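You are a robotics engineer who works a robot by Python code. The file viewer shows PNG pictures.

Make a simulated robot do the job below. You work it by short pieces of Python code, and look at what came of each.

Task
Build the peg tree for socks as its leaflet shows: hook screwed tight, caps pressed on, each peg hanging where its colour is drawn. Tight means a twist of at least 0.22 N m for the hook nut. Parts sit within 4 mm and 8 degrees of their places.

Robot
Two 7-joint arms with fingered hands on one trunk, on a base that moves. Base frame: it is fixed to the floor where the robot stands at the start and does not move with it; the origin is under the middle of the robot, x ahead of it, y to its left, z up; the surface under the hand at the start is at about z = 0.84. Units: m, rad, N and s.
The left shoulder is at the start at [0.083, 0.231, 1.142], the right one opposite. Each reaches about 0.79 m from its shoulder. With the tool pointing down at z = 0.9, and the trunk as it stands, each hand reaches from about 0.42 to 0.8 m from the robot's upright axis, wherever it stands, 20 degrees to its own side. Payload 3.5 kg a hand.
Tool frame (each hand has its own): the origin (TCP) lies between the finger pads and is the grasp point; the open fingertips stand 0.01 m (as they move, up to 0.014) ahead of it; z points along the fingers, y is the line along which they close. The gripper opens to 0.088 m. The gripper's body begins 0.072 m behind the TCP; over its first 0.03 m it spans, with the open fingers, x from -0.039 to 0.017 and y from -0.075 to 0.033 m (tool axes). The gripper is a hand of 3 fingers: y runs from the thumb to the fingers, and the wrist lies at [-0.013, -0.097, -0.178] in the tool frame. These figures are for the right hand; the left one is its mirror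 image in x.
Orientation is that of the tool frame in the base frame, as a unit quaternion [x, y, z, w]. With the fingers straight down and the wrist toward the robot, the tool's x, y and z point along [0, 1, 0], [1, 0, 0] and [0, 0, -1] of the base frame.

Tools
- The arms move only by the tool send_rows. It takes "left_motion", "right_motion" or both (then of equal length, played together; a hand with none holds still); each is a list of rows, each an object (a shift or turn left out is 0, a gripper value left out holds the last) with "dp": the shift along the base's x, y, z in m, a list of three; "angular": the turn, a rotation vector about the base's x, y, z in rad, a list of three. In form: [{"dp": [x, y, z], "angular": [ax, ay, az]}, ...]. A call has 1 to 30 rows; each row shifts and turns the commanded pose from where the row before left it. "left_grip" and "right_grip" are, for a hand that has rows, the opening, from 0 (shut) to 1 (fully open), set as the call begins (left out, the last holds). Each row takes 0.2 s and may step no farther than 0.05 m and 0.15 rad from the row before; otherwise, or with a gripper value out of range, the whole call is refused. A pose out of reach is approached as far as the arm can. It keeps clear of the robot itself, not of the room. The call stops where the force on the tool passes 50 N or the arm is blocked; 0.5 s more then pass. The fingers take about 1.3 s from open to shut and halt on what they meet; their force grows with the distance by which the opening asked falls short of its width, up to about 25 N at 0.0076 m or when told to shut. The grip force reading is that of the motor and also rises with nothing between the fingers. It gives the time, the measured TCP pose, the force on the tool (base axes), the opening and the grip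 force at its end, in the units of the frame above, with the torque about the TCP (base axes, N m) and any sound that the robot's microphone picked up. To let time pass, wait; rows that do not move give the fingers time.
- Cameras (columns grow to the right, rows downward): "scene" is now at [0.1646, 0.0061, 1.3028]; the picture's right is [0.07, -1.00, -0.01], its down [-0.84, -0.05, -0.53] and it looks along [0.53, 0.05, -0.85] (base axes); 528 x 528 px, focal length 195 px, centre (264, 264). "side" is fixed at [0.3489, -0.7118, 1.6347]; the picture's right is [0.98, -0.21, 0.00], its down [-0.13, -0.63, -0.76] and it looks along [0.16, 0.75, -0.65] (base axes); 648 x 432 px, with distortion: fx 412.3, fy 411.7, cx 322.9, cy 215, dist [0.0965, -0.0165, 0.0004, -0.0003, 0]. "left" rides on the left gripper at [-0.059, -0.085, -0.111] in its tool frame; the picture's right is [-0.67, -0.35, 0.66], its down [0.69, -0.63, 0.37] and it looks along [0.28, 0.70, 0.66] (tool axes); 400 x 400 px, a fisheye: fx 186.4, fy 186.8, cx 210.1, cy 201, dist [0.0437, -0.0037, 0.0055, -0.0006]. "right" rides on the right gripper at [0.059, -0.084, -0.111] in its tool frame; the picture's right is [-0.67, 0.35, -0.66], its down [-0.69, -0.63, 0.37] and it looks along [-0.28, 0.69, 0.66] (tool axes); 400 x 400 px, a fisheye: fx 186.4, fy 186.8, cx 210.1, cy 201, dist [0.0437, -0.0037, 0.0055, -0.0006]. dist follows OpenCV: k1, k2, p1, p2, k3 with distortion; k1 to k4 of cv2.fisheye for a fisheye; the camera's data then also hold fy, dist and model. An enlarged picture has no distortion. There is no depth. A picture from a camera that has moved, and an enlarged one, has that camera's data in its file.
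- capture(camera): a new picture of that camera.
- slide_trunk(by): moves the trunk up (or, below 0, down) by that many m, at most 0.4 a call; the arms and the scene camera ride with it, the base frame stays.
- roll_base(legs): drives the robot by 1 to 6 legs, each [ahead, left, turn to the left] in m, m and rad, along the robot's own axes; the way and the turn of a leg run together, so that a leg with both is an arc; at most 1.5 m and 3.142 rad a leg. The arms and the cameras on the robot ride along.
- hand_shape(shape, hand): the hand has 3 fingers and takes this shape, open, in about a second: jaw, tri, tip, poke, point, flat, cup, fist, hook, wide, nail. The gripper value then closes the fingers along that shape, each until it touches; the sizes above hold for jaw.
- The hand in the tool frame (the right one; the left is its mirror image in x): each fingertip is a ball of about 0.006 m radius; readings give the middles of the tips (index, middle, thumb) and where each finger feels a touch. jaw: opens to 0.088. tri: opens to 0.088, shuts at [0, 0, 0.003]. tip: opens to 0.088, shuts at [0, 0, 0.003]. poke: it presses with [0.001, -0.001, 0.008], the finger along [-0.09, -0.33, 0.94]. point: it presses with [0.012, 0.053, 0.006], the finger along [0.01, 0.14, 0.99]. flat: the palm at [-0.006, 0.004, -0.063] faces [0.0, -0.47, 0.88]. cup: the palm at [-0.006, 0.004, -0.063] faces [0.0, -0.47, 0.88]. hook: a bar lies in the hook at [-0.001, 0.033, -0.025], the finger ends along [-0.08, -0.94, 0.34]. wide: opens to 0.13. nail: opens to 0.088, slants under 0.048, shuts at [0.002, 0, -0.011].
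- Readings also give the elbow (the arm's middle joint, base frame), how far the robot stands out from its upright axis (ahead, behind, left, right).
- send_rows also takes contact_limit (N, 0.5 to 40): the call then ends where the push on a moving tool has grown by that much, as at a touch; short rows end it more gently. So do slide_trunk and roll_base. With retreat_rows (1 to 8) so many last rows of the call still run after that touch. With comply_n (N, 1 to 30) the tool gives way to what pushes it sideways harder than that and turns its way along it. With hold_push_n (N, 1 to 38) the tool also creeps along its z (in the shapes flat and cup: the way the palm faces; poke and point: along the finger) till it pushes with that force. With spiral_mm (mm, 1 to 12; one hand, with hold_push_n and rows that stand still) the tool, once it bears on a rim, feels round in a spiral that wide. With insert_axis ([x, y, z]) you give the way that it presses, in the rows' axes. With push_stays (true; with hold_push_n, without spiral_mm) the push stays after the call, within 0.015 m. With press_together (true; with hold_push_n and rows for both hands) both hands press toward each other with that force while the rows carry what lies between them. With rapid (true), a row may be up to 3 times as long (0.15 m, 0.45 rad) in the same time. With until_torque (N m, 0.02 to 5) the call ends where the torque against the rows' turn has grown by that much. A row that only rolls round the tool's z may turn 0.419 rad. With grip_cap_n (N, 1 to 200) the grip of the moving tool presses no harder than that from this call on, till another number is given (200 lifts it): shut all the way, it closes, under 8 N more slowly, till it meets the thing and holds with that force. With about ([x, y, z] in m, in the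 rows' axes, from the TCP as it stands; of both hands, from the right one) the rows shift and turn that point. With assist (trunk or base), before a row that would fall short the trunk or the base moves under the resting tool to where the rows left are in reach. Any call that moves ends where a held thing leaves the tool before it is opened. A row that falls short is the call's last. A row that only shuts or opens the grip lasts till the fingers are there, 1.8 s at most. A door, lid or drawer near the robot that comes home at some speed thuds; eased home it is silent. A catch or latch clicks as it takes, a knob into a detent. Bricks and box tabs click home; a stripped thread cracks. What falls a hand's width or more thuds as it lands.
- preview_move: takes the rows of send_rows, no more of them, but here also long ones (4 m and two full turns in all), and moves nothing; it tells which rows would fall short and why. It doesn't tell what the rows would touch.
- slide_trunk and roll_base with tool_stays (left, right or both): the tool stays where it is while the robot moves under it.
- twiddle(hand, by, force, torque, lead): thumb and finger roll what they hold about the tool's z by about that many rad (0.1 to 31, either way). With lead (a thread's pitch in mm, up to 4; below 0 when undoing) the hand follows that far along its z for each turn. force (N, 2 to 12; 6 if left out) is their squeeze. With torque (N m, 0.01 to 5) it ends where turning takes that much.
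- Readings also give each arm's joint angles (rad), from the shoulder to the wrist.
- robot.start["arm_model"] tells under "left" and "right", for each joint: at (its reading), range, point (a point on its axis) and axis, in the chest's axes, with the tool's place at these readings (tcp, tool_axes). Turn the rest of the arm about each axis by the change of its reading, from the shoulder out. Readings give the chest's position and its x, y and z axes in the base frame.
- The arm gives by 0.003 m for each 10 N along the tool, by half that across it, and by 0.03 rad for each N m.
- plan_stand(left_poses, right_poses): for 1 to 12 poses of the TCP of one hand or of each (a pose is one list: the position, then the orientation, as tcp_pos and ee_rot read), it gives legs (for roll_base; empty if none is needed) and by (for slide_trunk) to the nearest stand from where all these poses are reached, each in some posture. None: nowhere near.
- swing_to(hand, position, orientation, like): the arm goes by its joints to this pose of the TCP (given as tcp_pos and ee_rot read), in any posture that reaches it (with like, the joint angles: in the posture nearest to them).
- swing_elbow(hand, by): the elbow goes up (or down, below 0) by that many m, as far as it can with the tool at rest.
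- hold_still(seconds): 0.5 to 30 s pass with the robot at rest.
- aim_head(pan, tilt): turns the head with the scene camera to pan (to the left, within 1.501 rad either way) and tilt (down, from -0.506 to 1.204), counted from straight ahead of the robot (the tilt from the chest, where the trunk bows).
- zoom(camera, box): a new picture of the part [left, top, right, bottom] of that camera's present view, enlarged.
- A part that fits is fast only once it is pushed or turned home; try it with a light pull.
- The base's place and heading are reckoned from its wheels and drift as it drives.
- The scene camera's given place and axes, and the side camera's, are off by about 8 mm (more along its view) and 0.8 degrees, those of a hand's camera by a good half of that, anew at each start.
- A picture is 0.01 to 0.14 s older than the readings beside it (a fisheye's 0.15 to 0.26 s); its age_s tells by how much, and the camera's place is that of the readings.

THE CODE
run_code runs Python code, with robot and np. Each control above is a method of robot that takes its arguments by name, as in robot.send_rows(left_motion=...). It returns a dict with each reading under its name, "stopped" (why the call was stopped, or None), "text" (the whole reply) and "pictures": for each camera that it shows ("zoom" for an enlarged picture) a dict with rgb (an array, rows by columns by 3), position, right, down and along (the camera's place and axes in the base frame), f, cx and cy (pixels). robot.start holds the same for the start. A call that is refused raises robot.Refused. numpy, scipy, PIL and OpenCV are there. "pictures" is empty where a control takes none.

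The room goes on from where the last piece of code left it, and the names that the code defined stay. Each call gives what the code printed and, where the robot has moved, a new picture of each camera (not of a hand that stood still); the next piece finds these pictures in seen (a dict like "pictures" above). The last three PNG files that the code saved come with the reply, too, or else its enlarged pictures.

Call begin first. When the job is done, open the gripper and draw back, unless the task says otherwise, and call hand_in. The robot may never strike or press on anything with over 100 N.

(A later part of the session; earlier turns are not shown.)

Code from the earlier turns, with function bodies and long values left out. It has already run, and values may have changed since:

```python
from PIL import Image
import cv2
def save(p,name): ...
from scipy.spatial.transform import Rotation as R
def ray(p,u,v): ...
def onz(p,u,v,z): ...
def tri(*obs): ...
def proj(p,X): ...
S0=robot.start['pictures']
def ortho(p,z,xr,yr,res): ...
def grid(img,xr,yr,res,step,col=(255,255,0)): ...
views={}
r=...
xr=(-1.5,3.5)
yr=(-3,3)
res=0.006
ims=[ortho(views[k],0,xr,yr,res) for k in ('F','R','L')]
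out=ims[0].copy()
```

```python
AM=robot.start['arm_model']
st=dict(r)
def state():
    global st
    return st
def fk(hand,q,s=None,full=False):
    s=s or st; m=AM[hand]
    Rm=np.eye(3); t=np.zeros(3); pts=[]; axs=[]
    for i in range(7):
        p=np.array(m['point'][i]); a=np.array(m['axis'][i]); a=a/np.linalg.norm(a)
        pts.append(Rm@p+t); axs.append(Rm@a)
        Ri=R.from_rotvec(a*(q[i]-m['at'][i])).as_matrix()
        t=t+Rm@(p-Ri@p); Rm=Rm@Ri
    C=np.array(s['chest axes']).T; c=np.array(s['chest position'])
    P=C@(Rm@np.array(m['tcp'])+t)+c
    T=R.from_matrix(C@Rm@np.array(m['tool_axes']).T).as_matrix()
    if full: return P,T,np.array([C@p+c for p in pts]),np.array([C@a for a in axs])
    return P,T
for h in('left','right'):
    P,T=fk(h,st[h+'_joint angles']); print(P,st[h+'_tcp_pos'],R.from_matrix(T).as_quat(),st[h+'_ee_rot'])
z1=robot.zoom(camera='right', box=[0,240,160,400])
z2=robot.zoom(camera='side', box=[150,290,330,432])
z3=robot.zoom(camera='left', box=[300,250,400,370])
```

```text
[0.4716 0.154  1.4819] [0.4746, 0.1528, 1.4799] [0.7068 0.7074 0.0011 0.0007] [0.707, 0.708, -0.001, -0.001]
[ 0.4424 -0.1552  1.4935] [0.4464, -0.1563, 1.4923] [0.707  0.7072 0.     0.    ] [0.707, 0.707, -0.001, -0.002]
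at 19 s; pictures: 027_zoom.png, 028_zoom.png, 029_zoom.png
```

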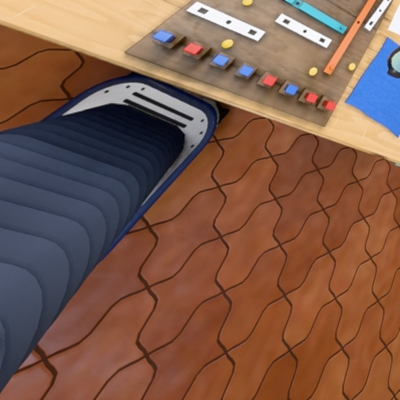

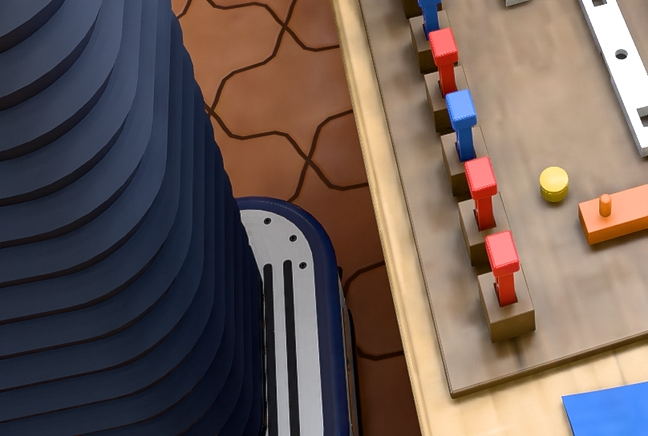

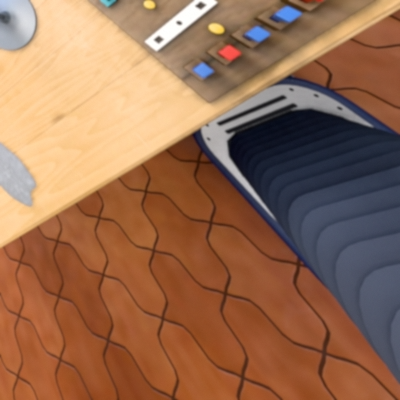

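```python
a,b,c=[z['pictures']['zoom'] for z in (z1,z2,z3)]
X,e=tri((a,127,87),(b,303,265));print(X,e)
X,e=tri((a,106,91),(b,292,238),(c,209,138));print(X,e)
zb=X[2]
for uv in [(250,197),(300,207),(330,240),(340,275),(350,400),(356,420)]: print('side',uv,onz(b,*uv,zb))
for uv in [(130,75),(215,105),(217,125),(160,190),(100,260),(60,105)]: print('R',uv,onz(a,*uv,zb))
for uv in [(196,135),(240,195),(300,262),(290,78),(340,95),(390,128)]: print('L',uv,onz(c,*uv,zb))
# shelf front edge from two head heights
F=views['F']
print(tri((F,112,427),(S0['scene'],131,354)))
for z in (0.15,0.2,0.25,0.3):
    print(z,onz(F,112,427,z),onz(F,330,404,z),onz(S0['scene'],131,354,z),onz(S0['scene'],370,346,z))
z1=robot.zoom(camera='scene', box=[60,300,460,528])
```

```text
[0.1865 0.1272 0.2   ] [0.0061, 0.0061]
[0.1626 0.1504 0.2309] [0.0051, 0.0224, 0.0176]
side (250, 197) [0.1377 0.2097 0.2309]
side (300, 207) [0.1959 0.1838 0.2309]
side (330, 240) [0.2283 0.1334 0.2309]
side (340, 275) [0.2368 0.0874 0.2309]
side (350, 400) [ 0.2376 -0.0563  0.2309]
side (356, 420) [ 0.2422 -0.0783  0.2309]
R (130, 75) [0.2121 0.1484 0.2309]
R (215, 105) [ 0.2358 -0.1303  0.2309]
R (217, 125) [ 0.1909 -0.1891  0.2309]
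R (160, 190) [ 0.0118 -0.1967  0.2309]
R (100, 260) [-0.1293 -0.2056  0.2309]
R (60, 105) [0.0969 0.1985 0.2309]
L (196, 135) [0.1613 0.1763 0.2309]
L (240, 195) [0.0218 0.203  0.2309]
L (300, 262) [-0.1032  0.2046  0.2309]
L (290, 78) [ 0.1932 -0.1587  0.2309]
L (340, 95) [ 0.1272 -0.2017  0.2309]
L (390, 128) [ 0.0481 -0.2048  0.2309]
(array([ 0.4033,  1.6588, -1.2064]), [0.0295, 0.0295])
0.15 [0.2598 0.8657 0.15  ] [ 0.3691 -0.4023  0.15  ] [0.2641 0.7541 0.15  ] [ 0.3941 -0.5459  0.15  ]
0.2 [0.2537 0.8356 0.2   ] [ 0.3591 -0.3883  0.2   ] [0.2598 0.7217 0.2   ] [ 0.3842 -0.522   0.2   ]
0.25 [0.2475 0.8055 0.25  ] [ 0.3492 -0.3743  0.25  ] [0.2555 0.6893 0.25  ] [ 0.3742 -0.498   0.25  ]
0.3 [0.2414 0.7754 0.3   ] [ 0.3393 -0.3603  0.3   ] [0.2511 0.6568 0.3   ] [ 0.3642 -0.4741  0.3   ]
at 19 s; pictures: 030_zoom.png
```

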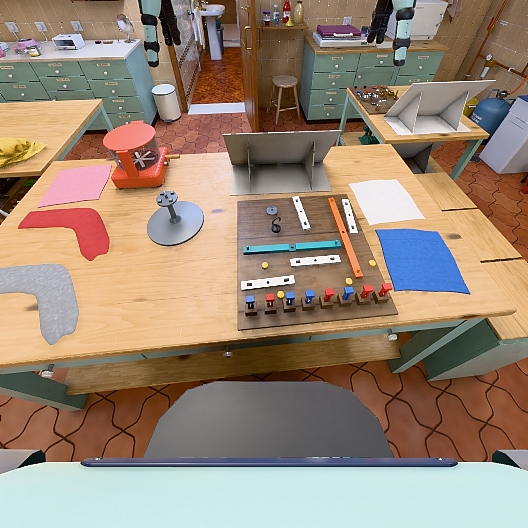

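```python
r=robot.roll_base(legs=[[0,0,1.3]]); st=dict(r)
print(r['text'])
CAM={'right':(np.array([0.059,-0.084,-0.111]),None),'left':(np.array([-0.059,-0.085,-0.111]),None)}
def T_of(s,h): return R.from_quat(s[h+'_ee_rot']).as_matrix()
for h in CAM:
    p=S0[h]; T=T_of(robot.start,h)
    CAM[h]=(T.T@(p['position']-np.array(robot.start[h+'_tcp_pos'])),T.T@np.array([p['right'],p['down'],p['along']]).T)
print(CAM)
def campose(h,P,T):
    c,M=CAM[h]; A=T@M; d=dict(S0[h]); d.update(position=P+T@c,right=A[:,0],down=A[:,1],along=A[:,2]); return d
from scipy.optimize import minimize
TL,TR,BR=np.array([0.8393,0.1631,1.097]),np.array([0.8729,-0.2518,1.097]),np.array([1.0202,-0.2428,0.84])
BL=BR+TL-TR; LC=(TL+BR)/2; ln=np.cross(BR-TR,TL-TR); ln/=np.linalg.norm(ln); ln*=np.sign(ln[0]); print(ln)
def cost(q,v=False):
    P,T,pts,ax=fk('right',q,full=True); c=campose('right',P,T)
    d=c['position']-LC; D=np.linalg.norm(d); ang=np.arcsin(d@ln/D)
    uv=proj(c,LC)
    J=-ang+((uv[0]-140)**2+(uv[1]-190)**2)/200**2+10*max(0,1.25-P[2])**2+ 10*max(0,0.33-D)**2
    if v: print('ang',np.degrees(ang),'D',D,'uv',uv,'cam',c['position'],'P',P,'elbow',pts[3],'q',q)
    return J
rg=np.array(AM['right']['range']); bnd=[(a+0.15,b-0.15) for a,b in rg]; bnd[3]=(0.35,2.3)
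sols=[]
rng=np.random.default_rng(0)
for i in range(25):
    q0=np.array(st['right_joint angles']) if i==0 else rng.uniform(rg[:,0]+.2,rg[:,1]-.2)
    s=minimize(cost,q0,bounds=bnd,method='L-BFGS-B'); sols.append((s.fun,s.x))
cost(sols[0][1],True)
for f,q in sorted(sols,key=lambda a:a[0])[:8]: cost(q,True)
```

```text
clock: 22.3
left_tcp_pos: [-0.0136, 0.5, 1.4797]
left_ee_rot: [0.142, 0.99, -0.001, 0.0]
left_force: [-0.1, -0.5, -0.3]
left_ft_torque: [0.01, -0.03, 0.0]
left_grip_width: 0.0877
left_gripper_force: 0.1
left_shape: jaw
left_fingertips: [[-0.005, 0.0487, 0.0025], [0.0084, 0.0496, 0.0028], [0.0003, -0.0505, 0.0009]]
left_joint angles: [2.039, 1.126, -1.326, 1.679, 2.176, -1.817, 1.588]
left_elbow: [-0.3132, 0.3268, 1.5713]
right_tcp_pos: [0.2745, 0.3848, 1.4923]
right_ee_rot: [0.142, 0.99, -0.001, 0.0]
right_force: [-0.3, 0.3, -0.5]
right_ft_torque: [0.0, -0.02, 0.0]
right_grip_width: 0.0877
right_gripper_force: 0.0
right_shape: jaw
right_fingertips: [[0.0046, 0.0493, 0.0021], [-0.0089, 0.0503, 0.0031], [-0.0004, -0.0494, 0.001]]
right_joint angles: [2.131, 1.185, -1.381, 1.758, -2.037, 1.822, -2.663]
right_elbow: [0.445, 0.0847, 1.5814]
trunk travel left (down, up): [-0.453, 0.002]
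robot x, y, heading: [-0.0033, 0.0014, 1.279]
stands out: [0.539, 0.265, 0.461, 0.469]
chest position: [-0.0083, -0.025, 1.3778]
chest axes: [[0.2812, 0.9596, -0.0022], [-0.9597, 0.2812, -0.0004], [0.0002, 0.0022, 1.0]]
head pan, tilt: [0.0, 0.75]
{'right': (array([ 0.0591, -0.0836, -0.1111]), array([[-0.6697, -0.6854, -0.286 ],
       [ 0.3479, -0.6297,  0.6945],
       [-0.6562,  0.3656,  0.6601]])), 'left': (array([-0.0573, -0.0849, -0.1111]), array([[-0.6697,  0.6859,  0.2847],
       [-0.3486, -0.6288,  0.695 ],
       [ 0.6557,  0.3661,  0.6602]]))}
[0.8644 0.07   0.4979]
ang 26.40827805082769 D 0.42456351827979016 uv [152.0792 195.1913] cam [ 0.9025 -0.0131  1.3913] P [ 0.8604 -0.0105  1.2463] elbow [ 0.5343 -0.0452  1.4298] q [ 1.0517  1.658  -1.5763  0.35   -1.663   1.8005 -1.6224]
ang 26.411284394935887 D 0.42455845788329066 uv [152.0795 195.1927] cam [ 0.9025 -0.0131  1.3913] P [ 0.8604 -0.0105  1.2463] elbow [ 0.535  -0.0076  1.4046] q [ 1.0474  1.3168  1.5659  0.35   -0.4175 -2.0345  2.4431]
ang 26.411305784749707 D 0.4245572813209738 uv [152.0795 195.1937] cam [ 0.9025 -0.0131  1.3913] P [ 0.8604 -0.0105  1.2463] elbow [ 0.535  -0.0076  1.4046] q [ 1.0473  1.3168  1.5656  0.35   -0.417  -2.0346  2.4432]
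ang 26.41126646524327 D 0.42456173363745486 uv [152.0779 195.1961] cam [ 0.9025 -0.0131  1.3913] P [ 0.8604 -0.0105  1.2463] elbow [ 0.535  -0.0076  1.4046] q [ 1.0473  1.3168  1.5655  0.35   -0.4169 -2.0346  2.4432]
ang 26.41063934002872 D 0.42456381396196624 uv [152.0766 195.1947] cam [ 0.9025 -0.0131  1.3913] P [ 0.8604 -0.0105  1.2463] elbow [ 0.5349 -0.0074  1.405 ] q [ 1.0525  1.3168  1.5787  0.35    1.3486  2.0299 -2.0584]
ang 26.410652133479505 D 0.42456596469437324 uv [152.0771 195.1949] cam [ 0.9025 -0.0131  1.3913] P [ 0.8604 -0.0105  1.2463] elbow [ 0.5349 -0.0074  1.405 ] q [ 1.0525  1.3168  1.5788  0.35    1.3485  2.0299 -2.0584]
ang 26.410716045195603 D 0.4245643490259852 uv [152.0785 195.1957] cam [ 0.9025 -0.0131  1.3913] P [ 0.8604 -0.0105  1.2463] elbow [ 0.5349 -0.0074  1.405 ] q [ 1.0526  1.3168  1.579   0.35    1.3483  2.0298 -2.0584]
ang 26.410649362403817 D 0.4245582485600234 uv [152.0765 195.1942] cam [ 0.9025 -0.0131  1.3913] P [ 0.8604 -0.0105  1.2463] elbow [ 0.5349 -0.0074  1.405 ] q [ 1.0525  1.3168  1.5789  0.35    1.3484  2.0298 -2.0584]
ang 26.408961800024937 D 0.42456909170364554 uv [152.0789 195.1965] cam [ 0.9025 -0.0131  1.3913] P [ 0.8604 -0.0105  1.2463] elbow [ 0.5343 -0.0452  1.4298] q [ 1.0493  1.658  -1.5695  0.35    2.6    -1.8019  2.6456]
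at 22 s; pictures: scene, right, left, side
```

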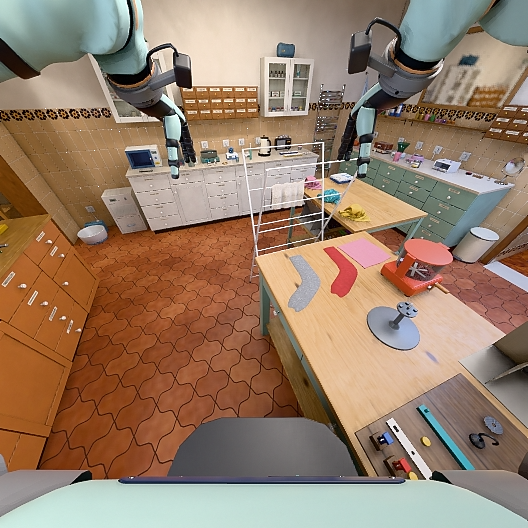

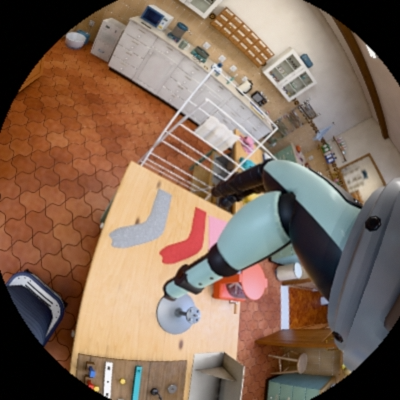

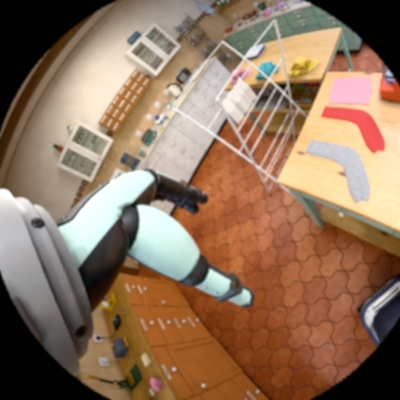

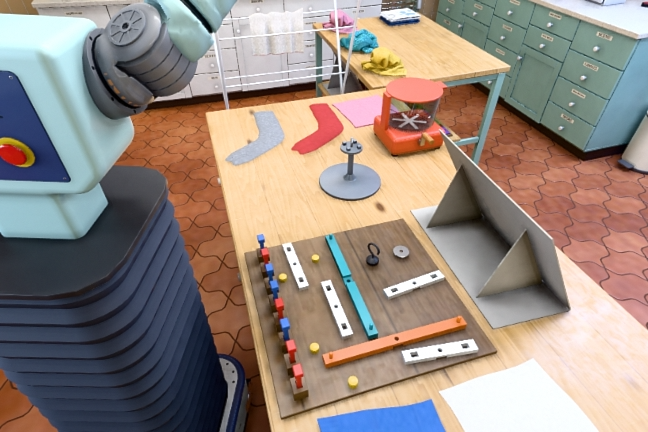

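```python
q=sols[0][1]; P,T=fk('right',q)
r=robot.swing_to(hand='right',position=list(P),orientation=list(R.from_matrix(T).as_quat()),like=list(q)); st=dict(r)
print(r['stopped'],r['right_tcp_pos'],r['right_joint angles'])
p=robot.capture(camera='right')['pictures']['right']
uv=proj(p,np.array([TL,TR,BR,BL])); print(uv)
```

```text
None [0.8619, -0.0099, 1.2448] [1.047, 1.679, -1.562, 0.389, -1.667, 1.792, -1.597]
[[154.9387 321.7647]
 [233.4694 103.4196]
 [158.938  127.1364]
 [107.9457 256.4747]]
at 24 s; pictures: scene, right, left, side
```

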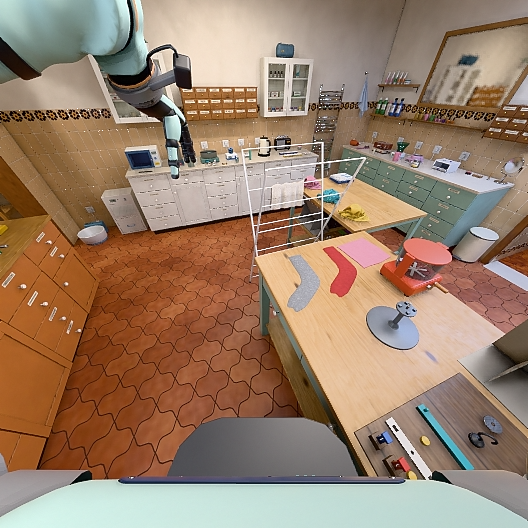

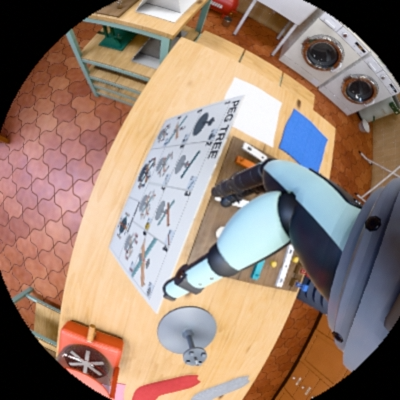

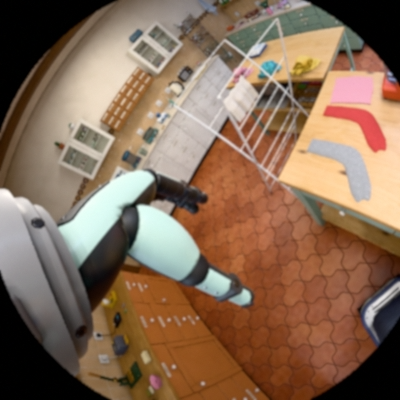

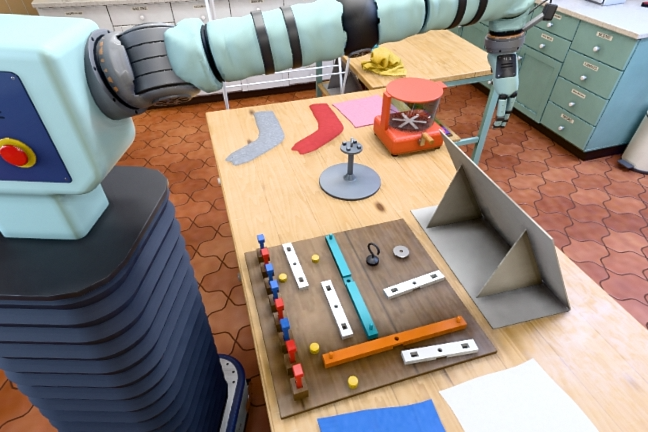

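```python
def zoomat(cam,p,X,half=33):
    u,v=proj(p,X); H,W=p['rgb'].shape[:2]
    u=min(max(u,half),W-half); v=min(max(v,half),H-half)
    return robot.zoom(camera=cam,box=[int(round(u-half)),int(round(v-half)),int(round(u+half)),int(round(v+half))])['pictures']['zoom']
def onplane(p,u,v,P0,n):
    o,d=ray(p,u,v); return o+d*((P0-o)@n)/(d@n)
cs=[onplane(p,*uv,LC,ln) for uv in [(245,95),(157,312),(108,250),(163,120)]]
print(cs)
def mosaic(zs,O,ex,ey,W,H,res):
    xs=np.arange(0,W,res); ys=np.arange(0,H,res); X,Y=np.meshgrid(xs,ys)
    P=O+X.reshape(-1,1)*ex+Y.reshape(-1,1)*ey
    acc=np.zeros(X.shape+(3,)); ws=np.zeros(X.shape)
    for z in zs:
        uv=proj(z,P).astype(np.float32); U=uv[:,0].reshape(X.shape); V=uv[:,1].reshape(X.shape); h,w=z['rgb'].shape[:2]
        wt=np.clip(np.minimum(np.minimum(U,w-1-U),np.minimum(V,h-1-V)),0,None)**3
        acc+=cv2.remap(z['rgb'],U,V,cv2.INTER_CUBIC)*wt[...,None]; ws+=wt
    return (acc/np.maximum(ws,1e-9)[...,None]).clip(0,255).astype(np.uint8)
O=cs[0]; ex=cs[1]-cs[0]; Wd=np.linalg.norm(ex); ex/=Wd; ey=np.cross(ex,ln); ey*=-np.sign(ey[2]); print(Wd,(cs[3]-O)@ey)
LZ=[]
for b_ in (0.03,0.12,0.23):
    for a_ in np.linspace(0.04,Wd-0.04,5):
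        LZ.append(zoomat('right',p,O+a_*ex+b_*ey))
M=mosaic(LZ,O-0.01*ex-0.01*ey,ex,ey,Wd+0.02,0.33,0.0003)
save(M,'leaf.png'); print(M.shape)
```

```text
[array([ 0.8631, -0.2687,  1.1165]), array([0.8422, 0.1448, 1.0945]), array([0.9956, 0.1583, 0.8264]), array([ 1.0204, -0.2693,  0.8435])]
0.414602368356959 0.3150267142362925
(1101, 1449, 3)
at 24 s; pictures: leaf.png
```

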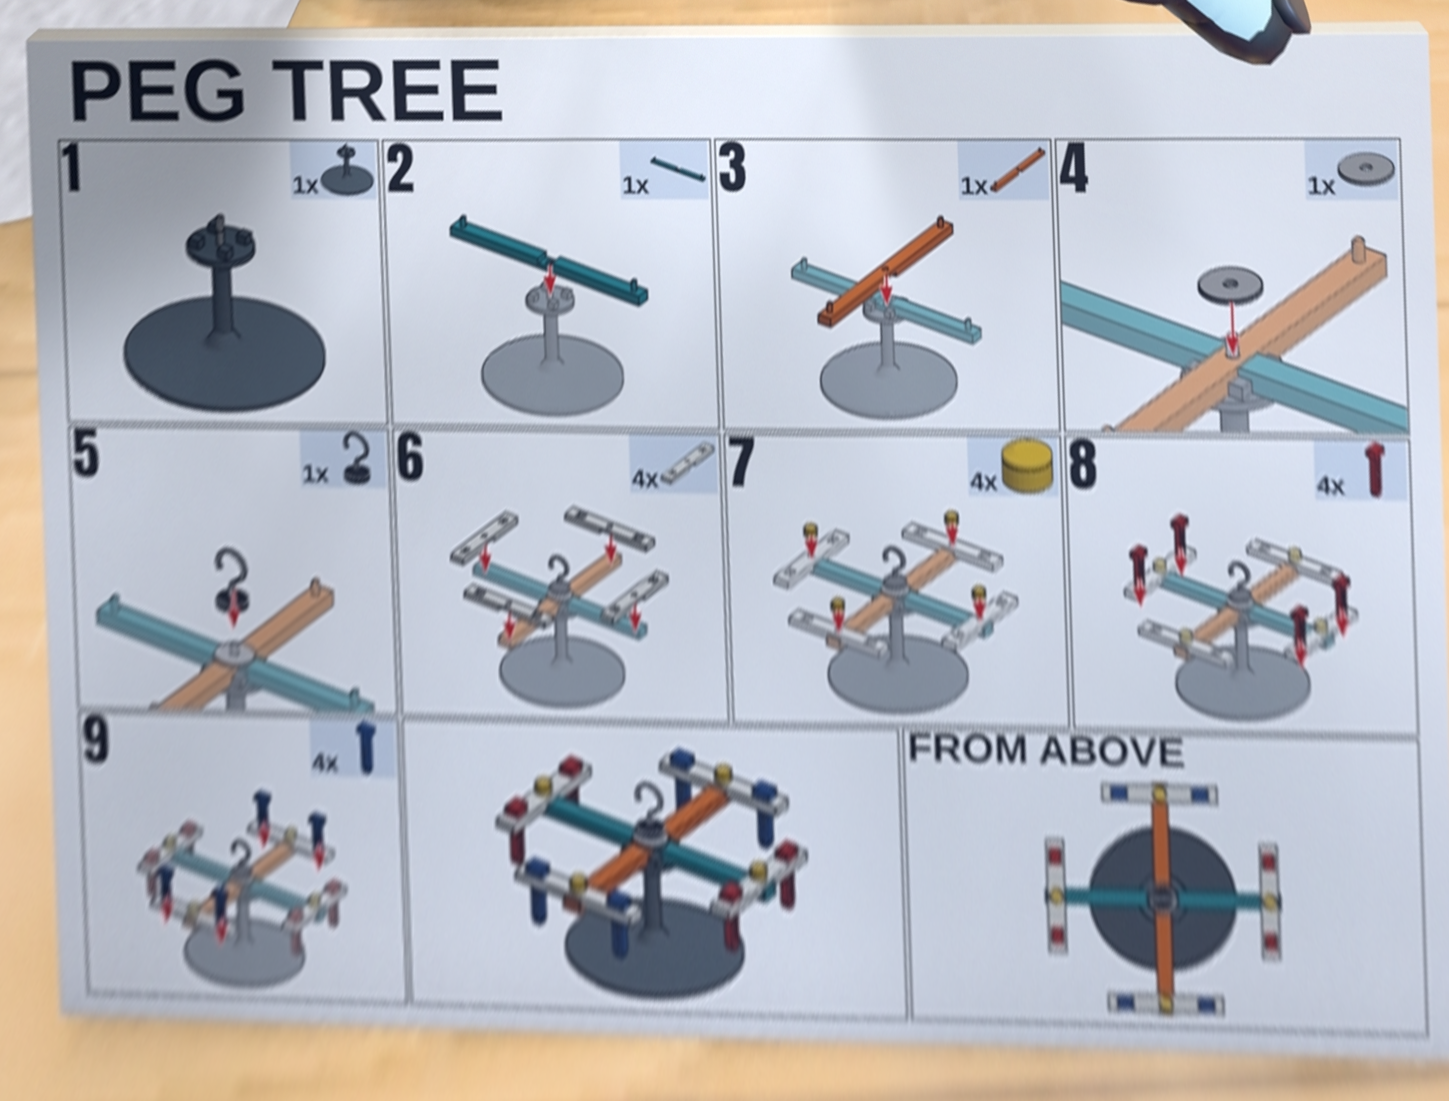

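```python
M=mosaic(LZ,O+0.1*ex+0.11*ey,ex,ey,0.32,0.2,0.00022)
save(M,'leaf2.png')
M=mosaic(LZ,O+0.1*ex+0.025*ey,ex,ey,0.32,0.1,0.00022)
save(M,'leaf3.png')
```

```text
at 24 s; pictures: leaf2.png, leaf3.png
```

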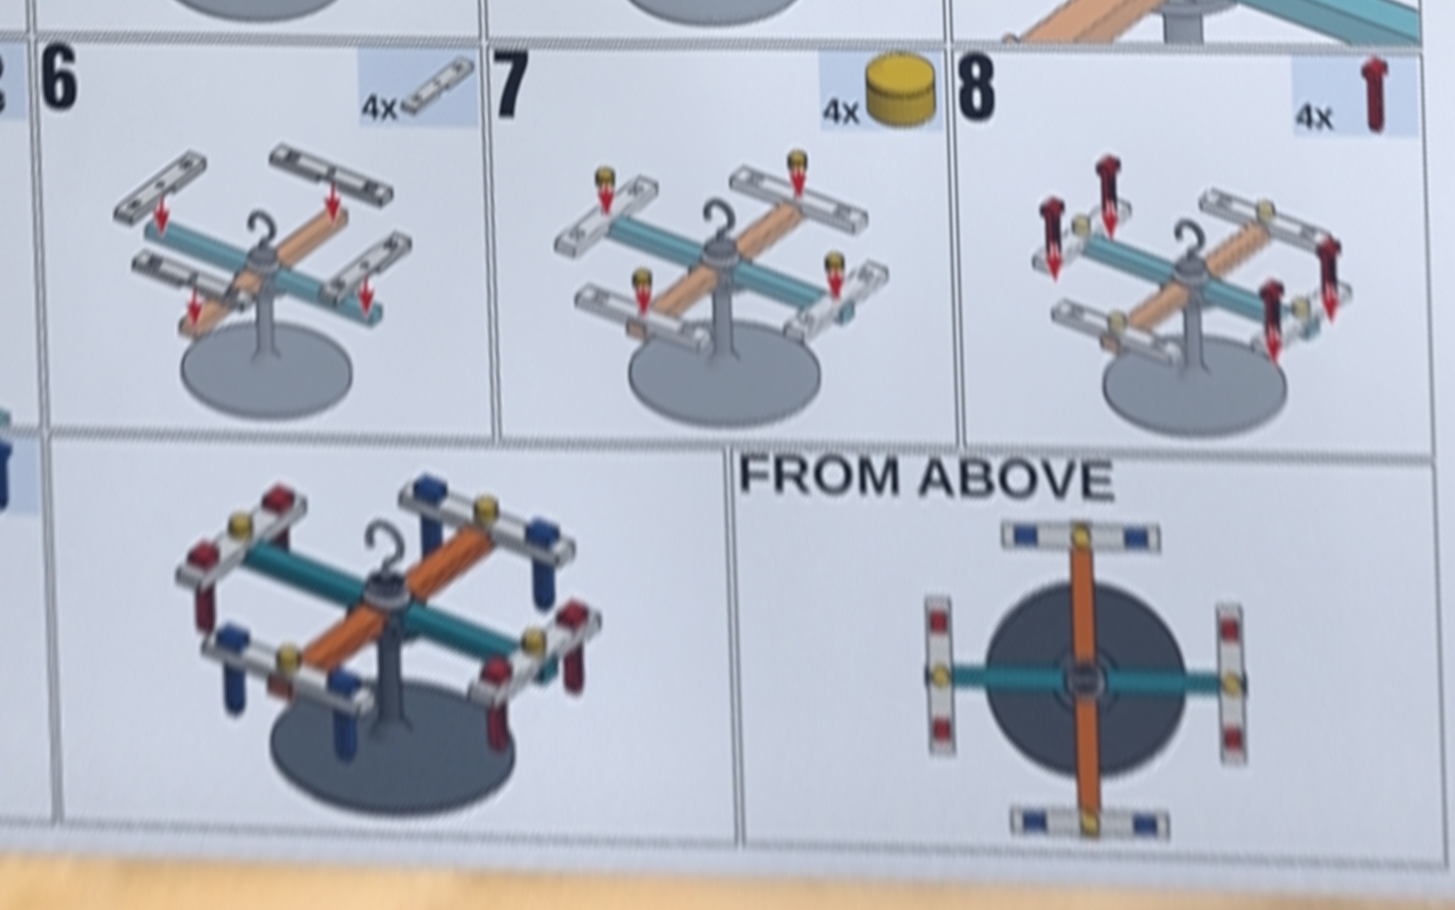

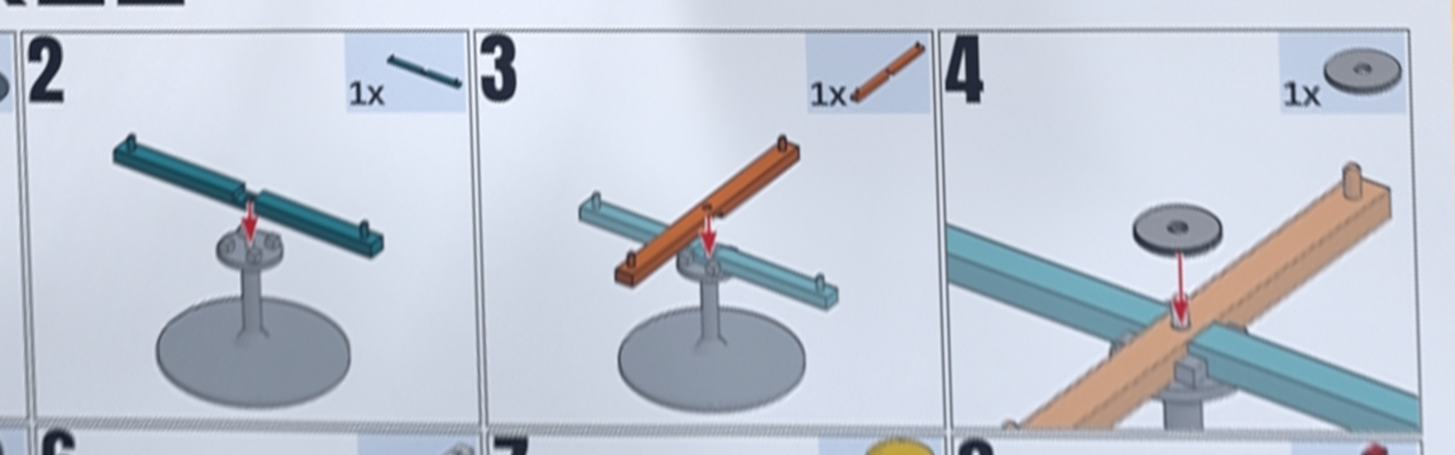

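```python
q=[2.131, 1.185, -1.381, 1.758, -2.037, 1.822, -2.663]
r=robot.swing_to(hand='right',position=[0.2745,0.3848,1.4923],orientation=[0.142,0.99,0,0],like=q); st=dict(r)
print(r['stopped'],r['right_tcp_pos'],r['right_joint angles'])
if r['stopped'] is None:
    r=robot.roll_base(legs=[[0,0,-1.279]]); st=dict(r); print(r['stopped'],r['robot x, y, heading'])
    r=robot.slide_trunk(by=-0.255); st=dict(r); print(r['text'])
    r=robot.aim_head(pan=0.3,tilt=0.75)
```

```text
None [0.274, 0.3839, 1.4938] [2.124, 1.182, -1.37, 1.761, -2.047, 1.829, -2.655]
None [0.0, -0.0003, 0.022]
clock: 34.4
left_tcp_pos: [0.4713, 0.1634, 1.2268]
left_ee_rot: [0.699, 0.715, 0.0, 0.001]
left_force: [-0.1, -0.7, -0.2]
left_ft_torque: [0.03, -0.05, -0.01]
left_grip_width: 0.0877
left_gripper_force: 0.0
left_shape: jaw
left_fingertips: [[-0.005, 0.0487, 0.0025], [0.0084, 0.0496, 0.0028], [0.0003, -0.0505, 0.0009]]
left_joint angles: [2.3, 1.26, -1.342, 1.861, 2.283, -1.895, 1.731]
left_elbow: [0.2432, 0.4196, 1.3203]
right_tcp_pos: [0.4467, -0.1441, 1.2391]
right_ee_rot: [0.7, 0.714, 0.003, 0.001]
right_force: [-0.3, 0.1, 0.2]
right_ft_torque: [0.01, 0.02, -0.01]
right_grip_width: 0.0877
right_gripper_force: 0.1
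right_shape: jaw
right_fingertips: [[0.0046, 0.0493, 0.0021], [-0.0089, 0.0503, 0.0031], [-0.0004, -0.0494, 0.001]]
right_joint angles: [2.367, 1.3, -1.34, 1.92, -2.044, 1.946, -2.616]
right_elbow: [0.2474, -0.4145, 1.321]
trunk travel left (down, up): [-0.199, 0.256]
robot x, y, heading: [-0.0001, -0.0003, 0.023]
stands out: [0.537, 0.23, 0.475, 0.48]
chest position: [0.0231, 0.0008, 1.1226]
chest axes: [[0.9849, 0.0223, -0.172], [-0.0226, 0.9997, 0.0], [0.1719, 0.0039, 0.9851]]
head pan, tilt: [0.0, 0.75]
at 36 s; pictures: scene, right, left, side
```

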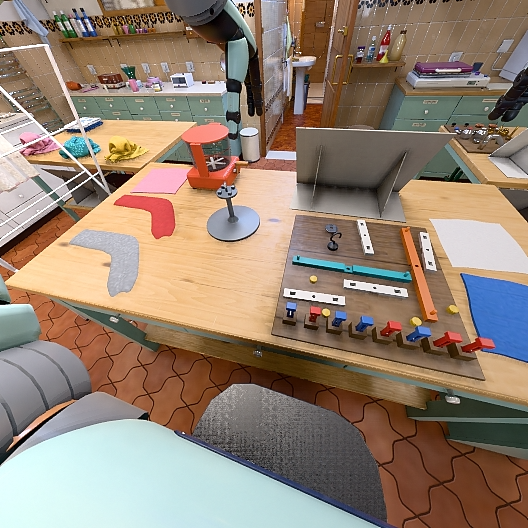

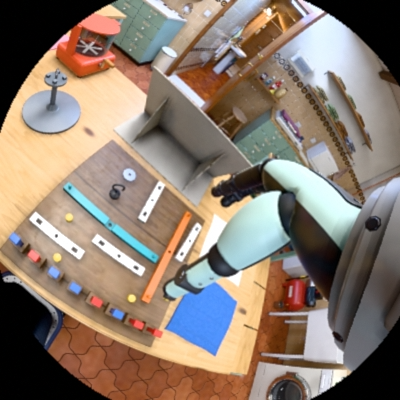

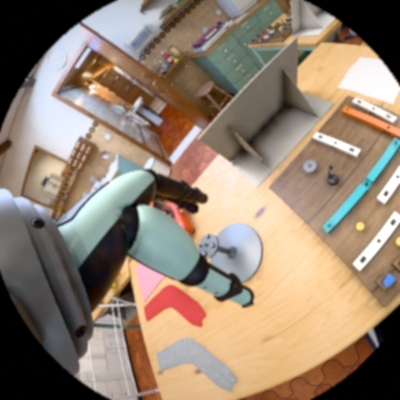

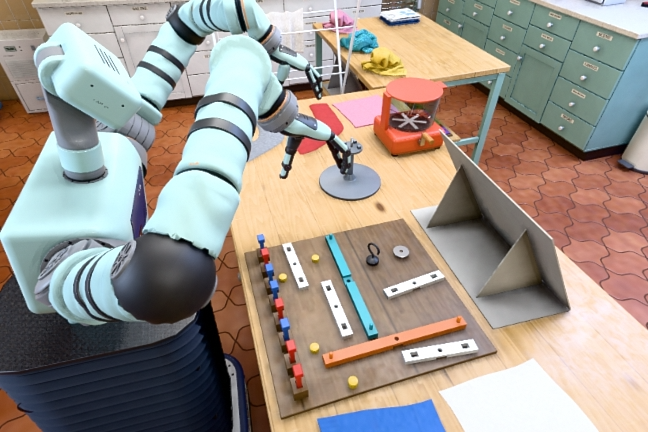

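```python
sc=seen['scene']; sd=seen['side']
def sheet(ims,name,cols=3,size=500):
    ims=[(i['rgb'] if isinstance(i,dict) else i) for i in ims]
    h=max(i.shape[0] for i in ims); w=max(i.shape[1] for i in ims)
    rows=(len(ims)+cols-1)//cols; out=np.zeros((rows*h,min(cols,len(ims))*w,3),np.uint8)
    for k,i in enumerate(ims):
        out[(k//cols)*h:(k//cols)*h+i.shape[0],(k%cols)*w:(k%cols)*w+i.shape[1]]=i
    save(out,name)
print(tri((sc,229,185),(sd,352,141)),tri((sc,233,222),(sd,350,181)))
def zb(cam,u,v,hw,hh=None):
    hh=hh or hw
    return robot.zoom(camera=cam,box=[int(u-hw),int(v-hh),int(u+hw),int(v+hh)])['pictures']['zoom']
A=[zb('scene',232,210,44),zb('scene',333,238,44),zb('scene',315,305,44)]
B=[zb('side',351,168,54,36),zb('side',387,255,54,36),zb('side',305,365,54,36),zb('side',430,340,54,36)]
sheet(A,'a.png'); sheet(B,'b.png',cols=2)
```

```text
(array([0.6529, 0.3221, 1.0004]), [0.0097, 0.0097]) (array([0.6578, 0.3392, 0.8457]), [0.0071, 0.0071])
at 36 s; pictures: a.png, b.png
```

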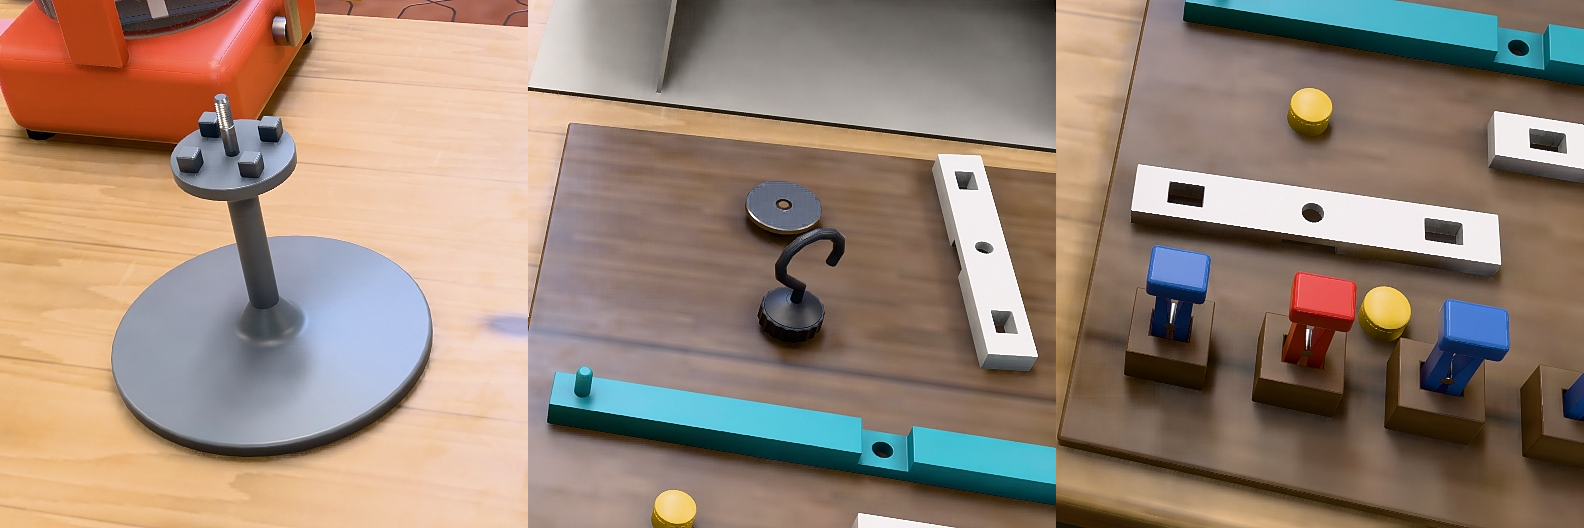

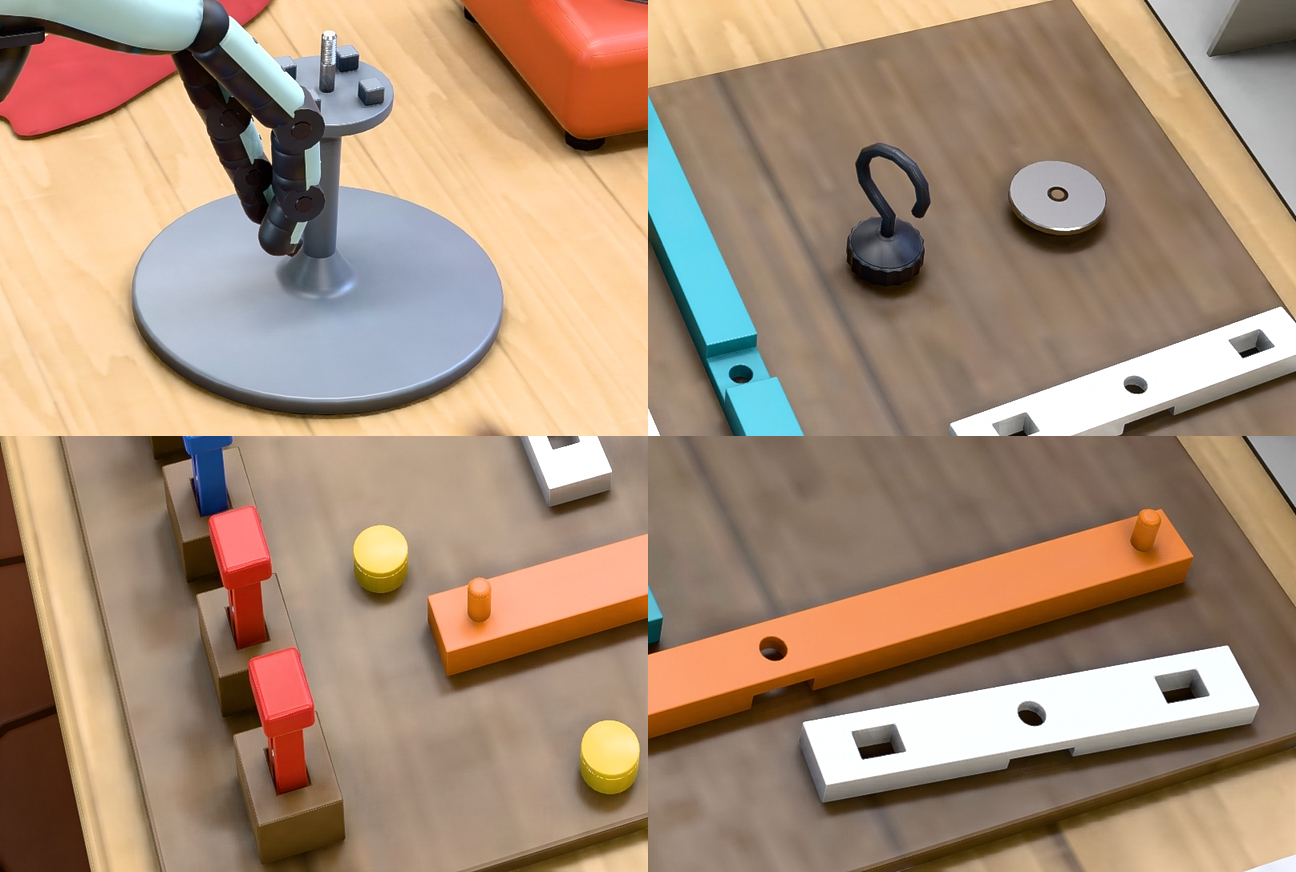

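```python
import time
xr=(0.28,0.8);yr=(-0.38,0.18);res=0.0006
zs=[zb('scene',u,v,44) for u in (315,380,445,484) for v in (250,310,360)]
M=mosaic(zs,np.array([xr[1],yr[1],0.857]),np.array([0,-1.,0]),np.array([-1.,0,0]),yr[1]-yr[0],xr[1]-xr[0],res)
save(grid(M,xr,yr,res,0.05),'a.png')
from scipy.optimize import least_squares
def ik(hand,P,T,q0,s=None,margin=0.08,wq=0.003):
    rg=np.array(AM[hand]['range']); lo=rg[:,0]+margin; hi=rg[:,1]-margin; lo[3]=0.3
    q0=np.clip(q0,lo+1e-6,hi-1e-6)
    def f(q):
        p,t=fk(hand,q,s); return np.r_[p-P,0.2*R.from_matrix(t@T.T).as_rotvec(),wq*(q-q0)]
    o=least_squares(f,q0,bounds=(lo,hi),xtol=1e-4,ftol=1e-4); return o.x,np.linalg.norm(o.fun[:6])
def Tdown(yaw,lean=0,side=0):
    # yaw: heading of tool y (thumb->fingers) in base frame; lean>0 tips the fingers toward +y(tool)
    y=np.array([np.cos(yaw),np.sin(yaw),0]); z=np.array([0,0,-1.]); T=np.array([np.cross(y,z),y,z]).T
    return T@R.from_euler('xy',[-lean,side]).as_matrix()
print(Tdown(0))
for k in ('left','right'): print(k,np.round(fk(k,st[k+'_joint angles'],full=True)[2],3))
```

```text
[[ 0.  1.  0.]
 [ 1.  0.  0.]
 [ 0.  0. -1.]]
left [[0.055 0.175 1.117]
 [0.074 0.233 1.146]
 [0.12  0.294 1.193]
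 [0.243 0.417 1.316]
 [0.295 0.348 1.358]
 [0.367 0.174 1.407]
 [0.4   0.175 1.363]]
right [[ 0.063 -0.171  1.117]
 [ 0.083 -0.228  1.147]
 [ 0.128 -0.29   1.196]
 [ 0.246 -0.411  1.325]
 [ 0.29  -0.338  1.369]
 [ 0.345 -0.159  1.42 ]
 [ 0.378 -0.158  1.376]]
at 36 s; pictures: a.png
```

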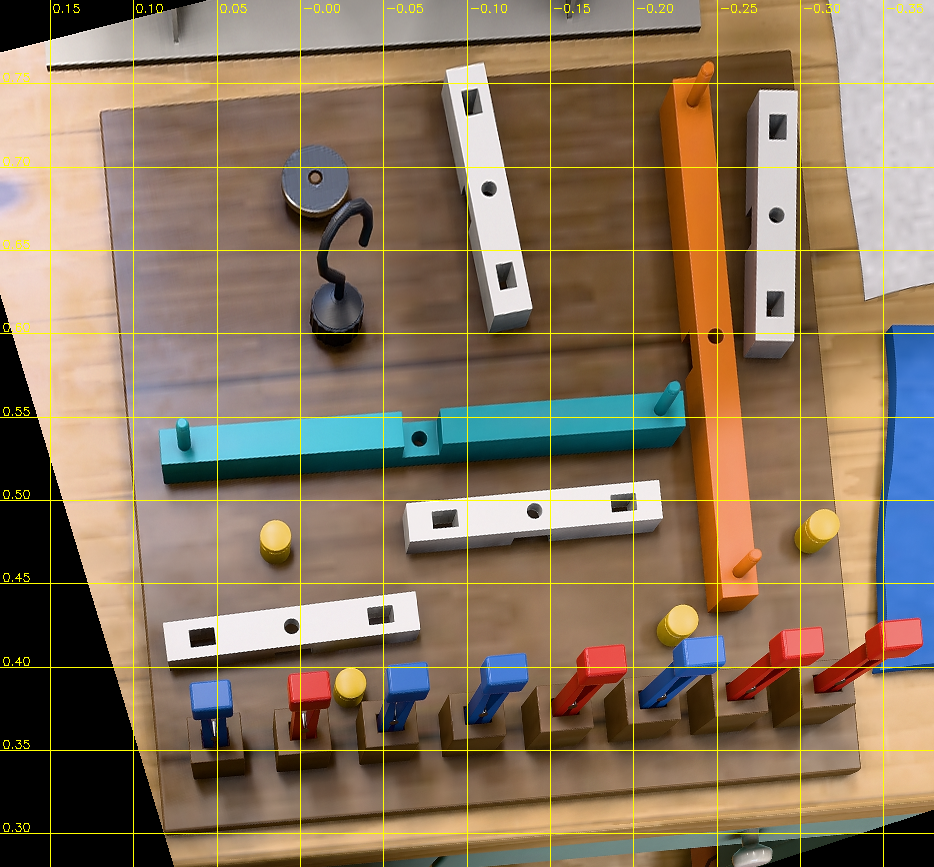

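```python
r=robot.roll_base(legs=[[0.0,0.27,0],[0,0,0.53]]); st=dict(r); print(r['text'])
r=robot.aim_head(pan=-0.75,tilt=0.75); st=dict(r)
```

```text
clock: 39.2
left_tcp_pos: [0.3141, 0.6518, 1.225]
left_ee_rot: [0.484, 0.875, 0.0, -0.001]
left_force: [0.6, -0.5, -0.9]
left_ft_torque: [0.02, 0.0, -0.05]
left_grip_width: 0.0877
left_gripper_force: 0.0
left_shape: jaw
left_fingertips: [[-0.005, 0.0487, 0.0025], [0.0084, 0.0496, 0.0028], [0.0003, -0.0505, 0.0009]]
left_joint angles: [2.297, 1.258, -1.342, 1.861, 2.279, -1.894, 1.731]
left_elbow: [-0.0094, 0.7526, 1.3132]
right_tcp_pos: [0.4528, 0.3765, 1.2384]
right_ee_rot: [0.485, 0.875, 0.001, 0.0]
right_force: [-0.1, -0.4, -0.7]
right_ft_torque: [-0.02, 0.02, 0.02]
right_grip_width: 0.0877
right_gripper_force: 0.1
right_shape: jaw
right_fingertips: [[0.0046, 0.0493, 0.0021], [-0.0089, 0.0503, 0.0031], [-0.0004, -0.0494, 0.001]]
right_joint angles: [2.363, 1.299, -1.34, 1.922, -2.044, 1.944, -2.613]
right_elbow: [0.4162, 0.044, 1.3221]
trunk travel left (down, up): [-0.201, 0.254]
robot x, y, heading: [-0.007, 0.27, 0.558]
stands out: [0.539, 0.261, 0.474, 0.48]
chest position: [0.0143, 0.283, 1.122]
chest axes: [[0.8343, 0.5235, -0.1731], [-0.5314, 0.8471, 0.0004], [0.1469, 0.0916, 0.9849]]
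head pan, tilt: [0.298, 0.75]
at 41 s; pictures: scene, right, left, side
```

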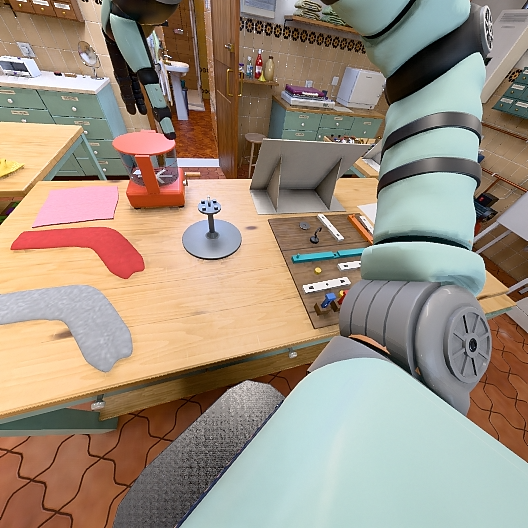

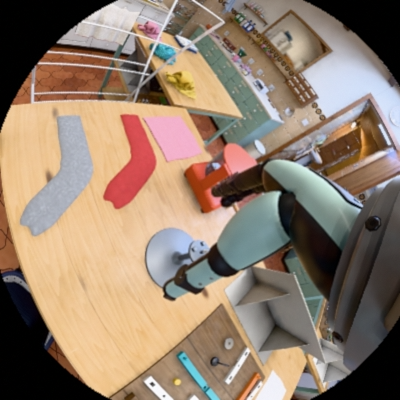

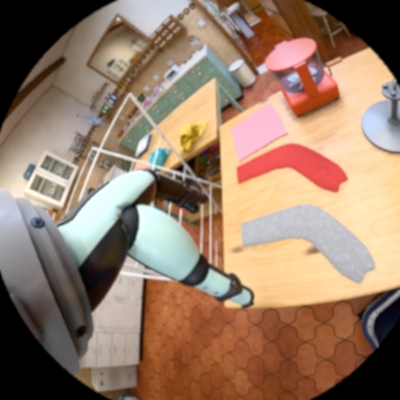

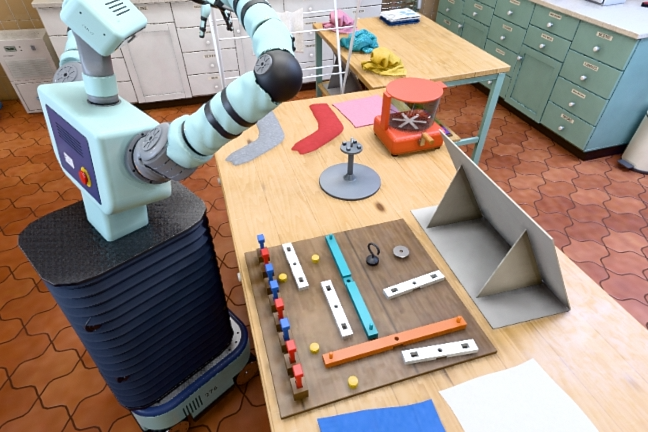

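```python
pts=dict(center=(0.655,0.33,0.97),far=(0.80,0.345,0.99),near=(0.51,0.315,0.99),leftE=(0.64,0.475,0.99),rightE=(0.67,0.185,0.99),
 teal=(0.537,-0.07,0.855),orange=(0.6,-0.25,0.855),washer=(0.69,-0.01,0.855),hook=(0.61,-0.02,0.86),w1=(0.425,0.005,0.855),w2=(0.493,-0.14,0.855),w3=(0.687,-0.113,0.855),w4=(0.67,-0.285,0.855),peg1=(0.35,0.05,0.9),peg8=(0.38,-0.3,0.9))
t0=time.time()
for n,P in pts.items():
    P=np.array(P); line=''
    qq=np.array(st['right_joint angles']); res={}
    q,e=ik('right',P,Tdown(0.5),qq); q,e=ik('right',P,Tdown(0.5),q); q00=q
    for rngy in (range(30,200,30),range(0,-180,-30)):
        q=q00
        for y in rngy:
            q,e=ik('right',P,Tdown(np.radians(y)),q); res[y]=(e,q,fk('right',q,full=True)[2][3,2])
    print(f'{n:7s}',' '.join(f"{y}:{'ok%.2f'%res[y][2] if res[y][0]<0.002 else '-%3d--'%(res[y][0]*1000)}" for y in sorted(res)))
print(time.time()-t0)
```

```text
center  -150:- 15-- -120:ok1.16 -90:ok1.19 -60:ok1.21 -30:ok1.21 0:ok1.20 30:ok1.19 60:- 23-- 90:- 84-- 120:ok1.24 150:ok1.18 180:- 13--
far     -150:-115-- -120:- 96-- -90:- 65-- -60:- 30-- -30:ok1.18 0:ok1.21 30:- 15-- 60:- 76-- 90:- 35-- 120:- 70-- 150:- 99-- 180:-116--
near    -150:ok1.15 -120:ok1.20 -90:ok1.22 -60:ok1.24 -30:ok1.24 0:ok1.23 30:ok1.22 60:ok1.22 90:- 48-- 120:-109-- 150:- 16-- 180:-  5--
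leftE   -150:- 63-- -120:- 55-- -90:- 31-- -60:ok1.17 -30:ok1.20 0:ok1.20 30:ok1.19 60:- 12-- 90:- 77-- 120:ok1.19 150:- 30-- 180:- 54--
rightE  -150:ok1.20 -120:ok1.21 -90:ok1.23 -60:ok1.23 -30:ok1.23 0:ok1.22 30:ok1.22 60:- 59-- 90:-124-- 120:ok1.24 150:ok1.21 180:ok1.19
teal    -150:ok1.19 -120:ok1.20 -90:ok1.21 -60:ok1.22 -30:ok1.24 0:ok1.25 30:ok1.26 60:ok1.25 90:ok1.23 120:ok1.22 150:-  4-- 180:-  9--
orange  -150:ok1.11 -120:ok1.17 -90:ok1.20 -60:ok1.22 -30:ok1.23 0:ok1.22 30:ok1.19 60:-  2-- 90:- 29-- 120:- 44-- 150:- 42-- 180:- 26--
washer  -150:ok1.09 -120:ok1.15 -90:ok1.18 -60:ok1.19 -30:ok1.20 0:ok1.20 30:- 27-- 60:ok1.20 90:ok1.15 120:- 10-- 150:- 22-- 180:- 19--
hook    -150:ok1.15 -120:ok1.17 -90:ok1.18 -60:ok1.20 -30:ok1.22 0:ok1.23 30:- 14-- 60:ok1.23 90:ok1.22 120:- 23-- 150:- 34-- 180:- 39--
w1      -150:ok1.21 -120:ok1.21 -90:-  5-- -60:- 38-- -30:- 52-- 0:- 37-- 30:-  6-- 60:ok1.28 90:ok1.29 120:ok1.29 150:ok1.29 180:- 49--
w2      -150:ok1.21 -120:ok1.21 -90:ok1.22 -60:ok1.23 -30:ok1.24 0:ok1.25 30:ok1.27 60:ok1.25 90:ok1.23 120:ok1.22 150:ok1.22 180:- 26--
w3      -150:- 13-- -120:ok1.13 -90:ok1.16 -60:ok1.18 -30:ok1.20 0:ok1.20 30:- 56-- 60:ok1.15 90:- 16-- 120:- 38-- 150:- 45-- 180:- 36--
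w4      -150:- 84-- -120:- 91-- -90:- 76-- -60:- 49-- -30:- 16-- 0:ok1.15 30:- 18-- 60:- 53-- 90:- 81-- 120:- 97-- 150:- 96-- 180:- 86--
peg1    -150:ok1.21 -120:- 12-- -90:- 44-- -60:- 80-- -30:-132-- 0:-110-- 30:- 74-- 60:- 41-- 90:- 13-- 120:-  7-- 150:- 33-- 180:- 77--
peg8    -150:ok1.27 -120:ok1.29 -90:ok1.30 -60:ok1.32 -30:ok1.32 0:ok1.29 30:ok1.26 60:-  7-- 90:- 17-- 120:ok1.20 150:-  2-- 180:- 65--
17.86324977874756
at 41 s; pictures: none, as the robot has not moved
```

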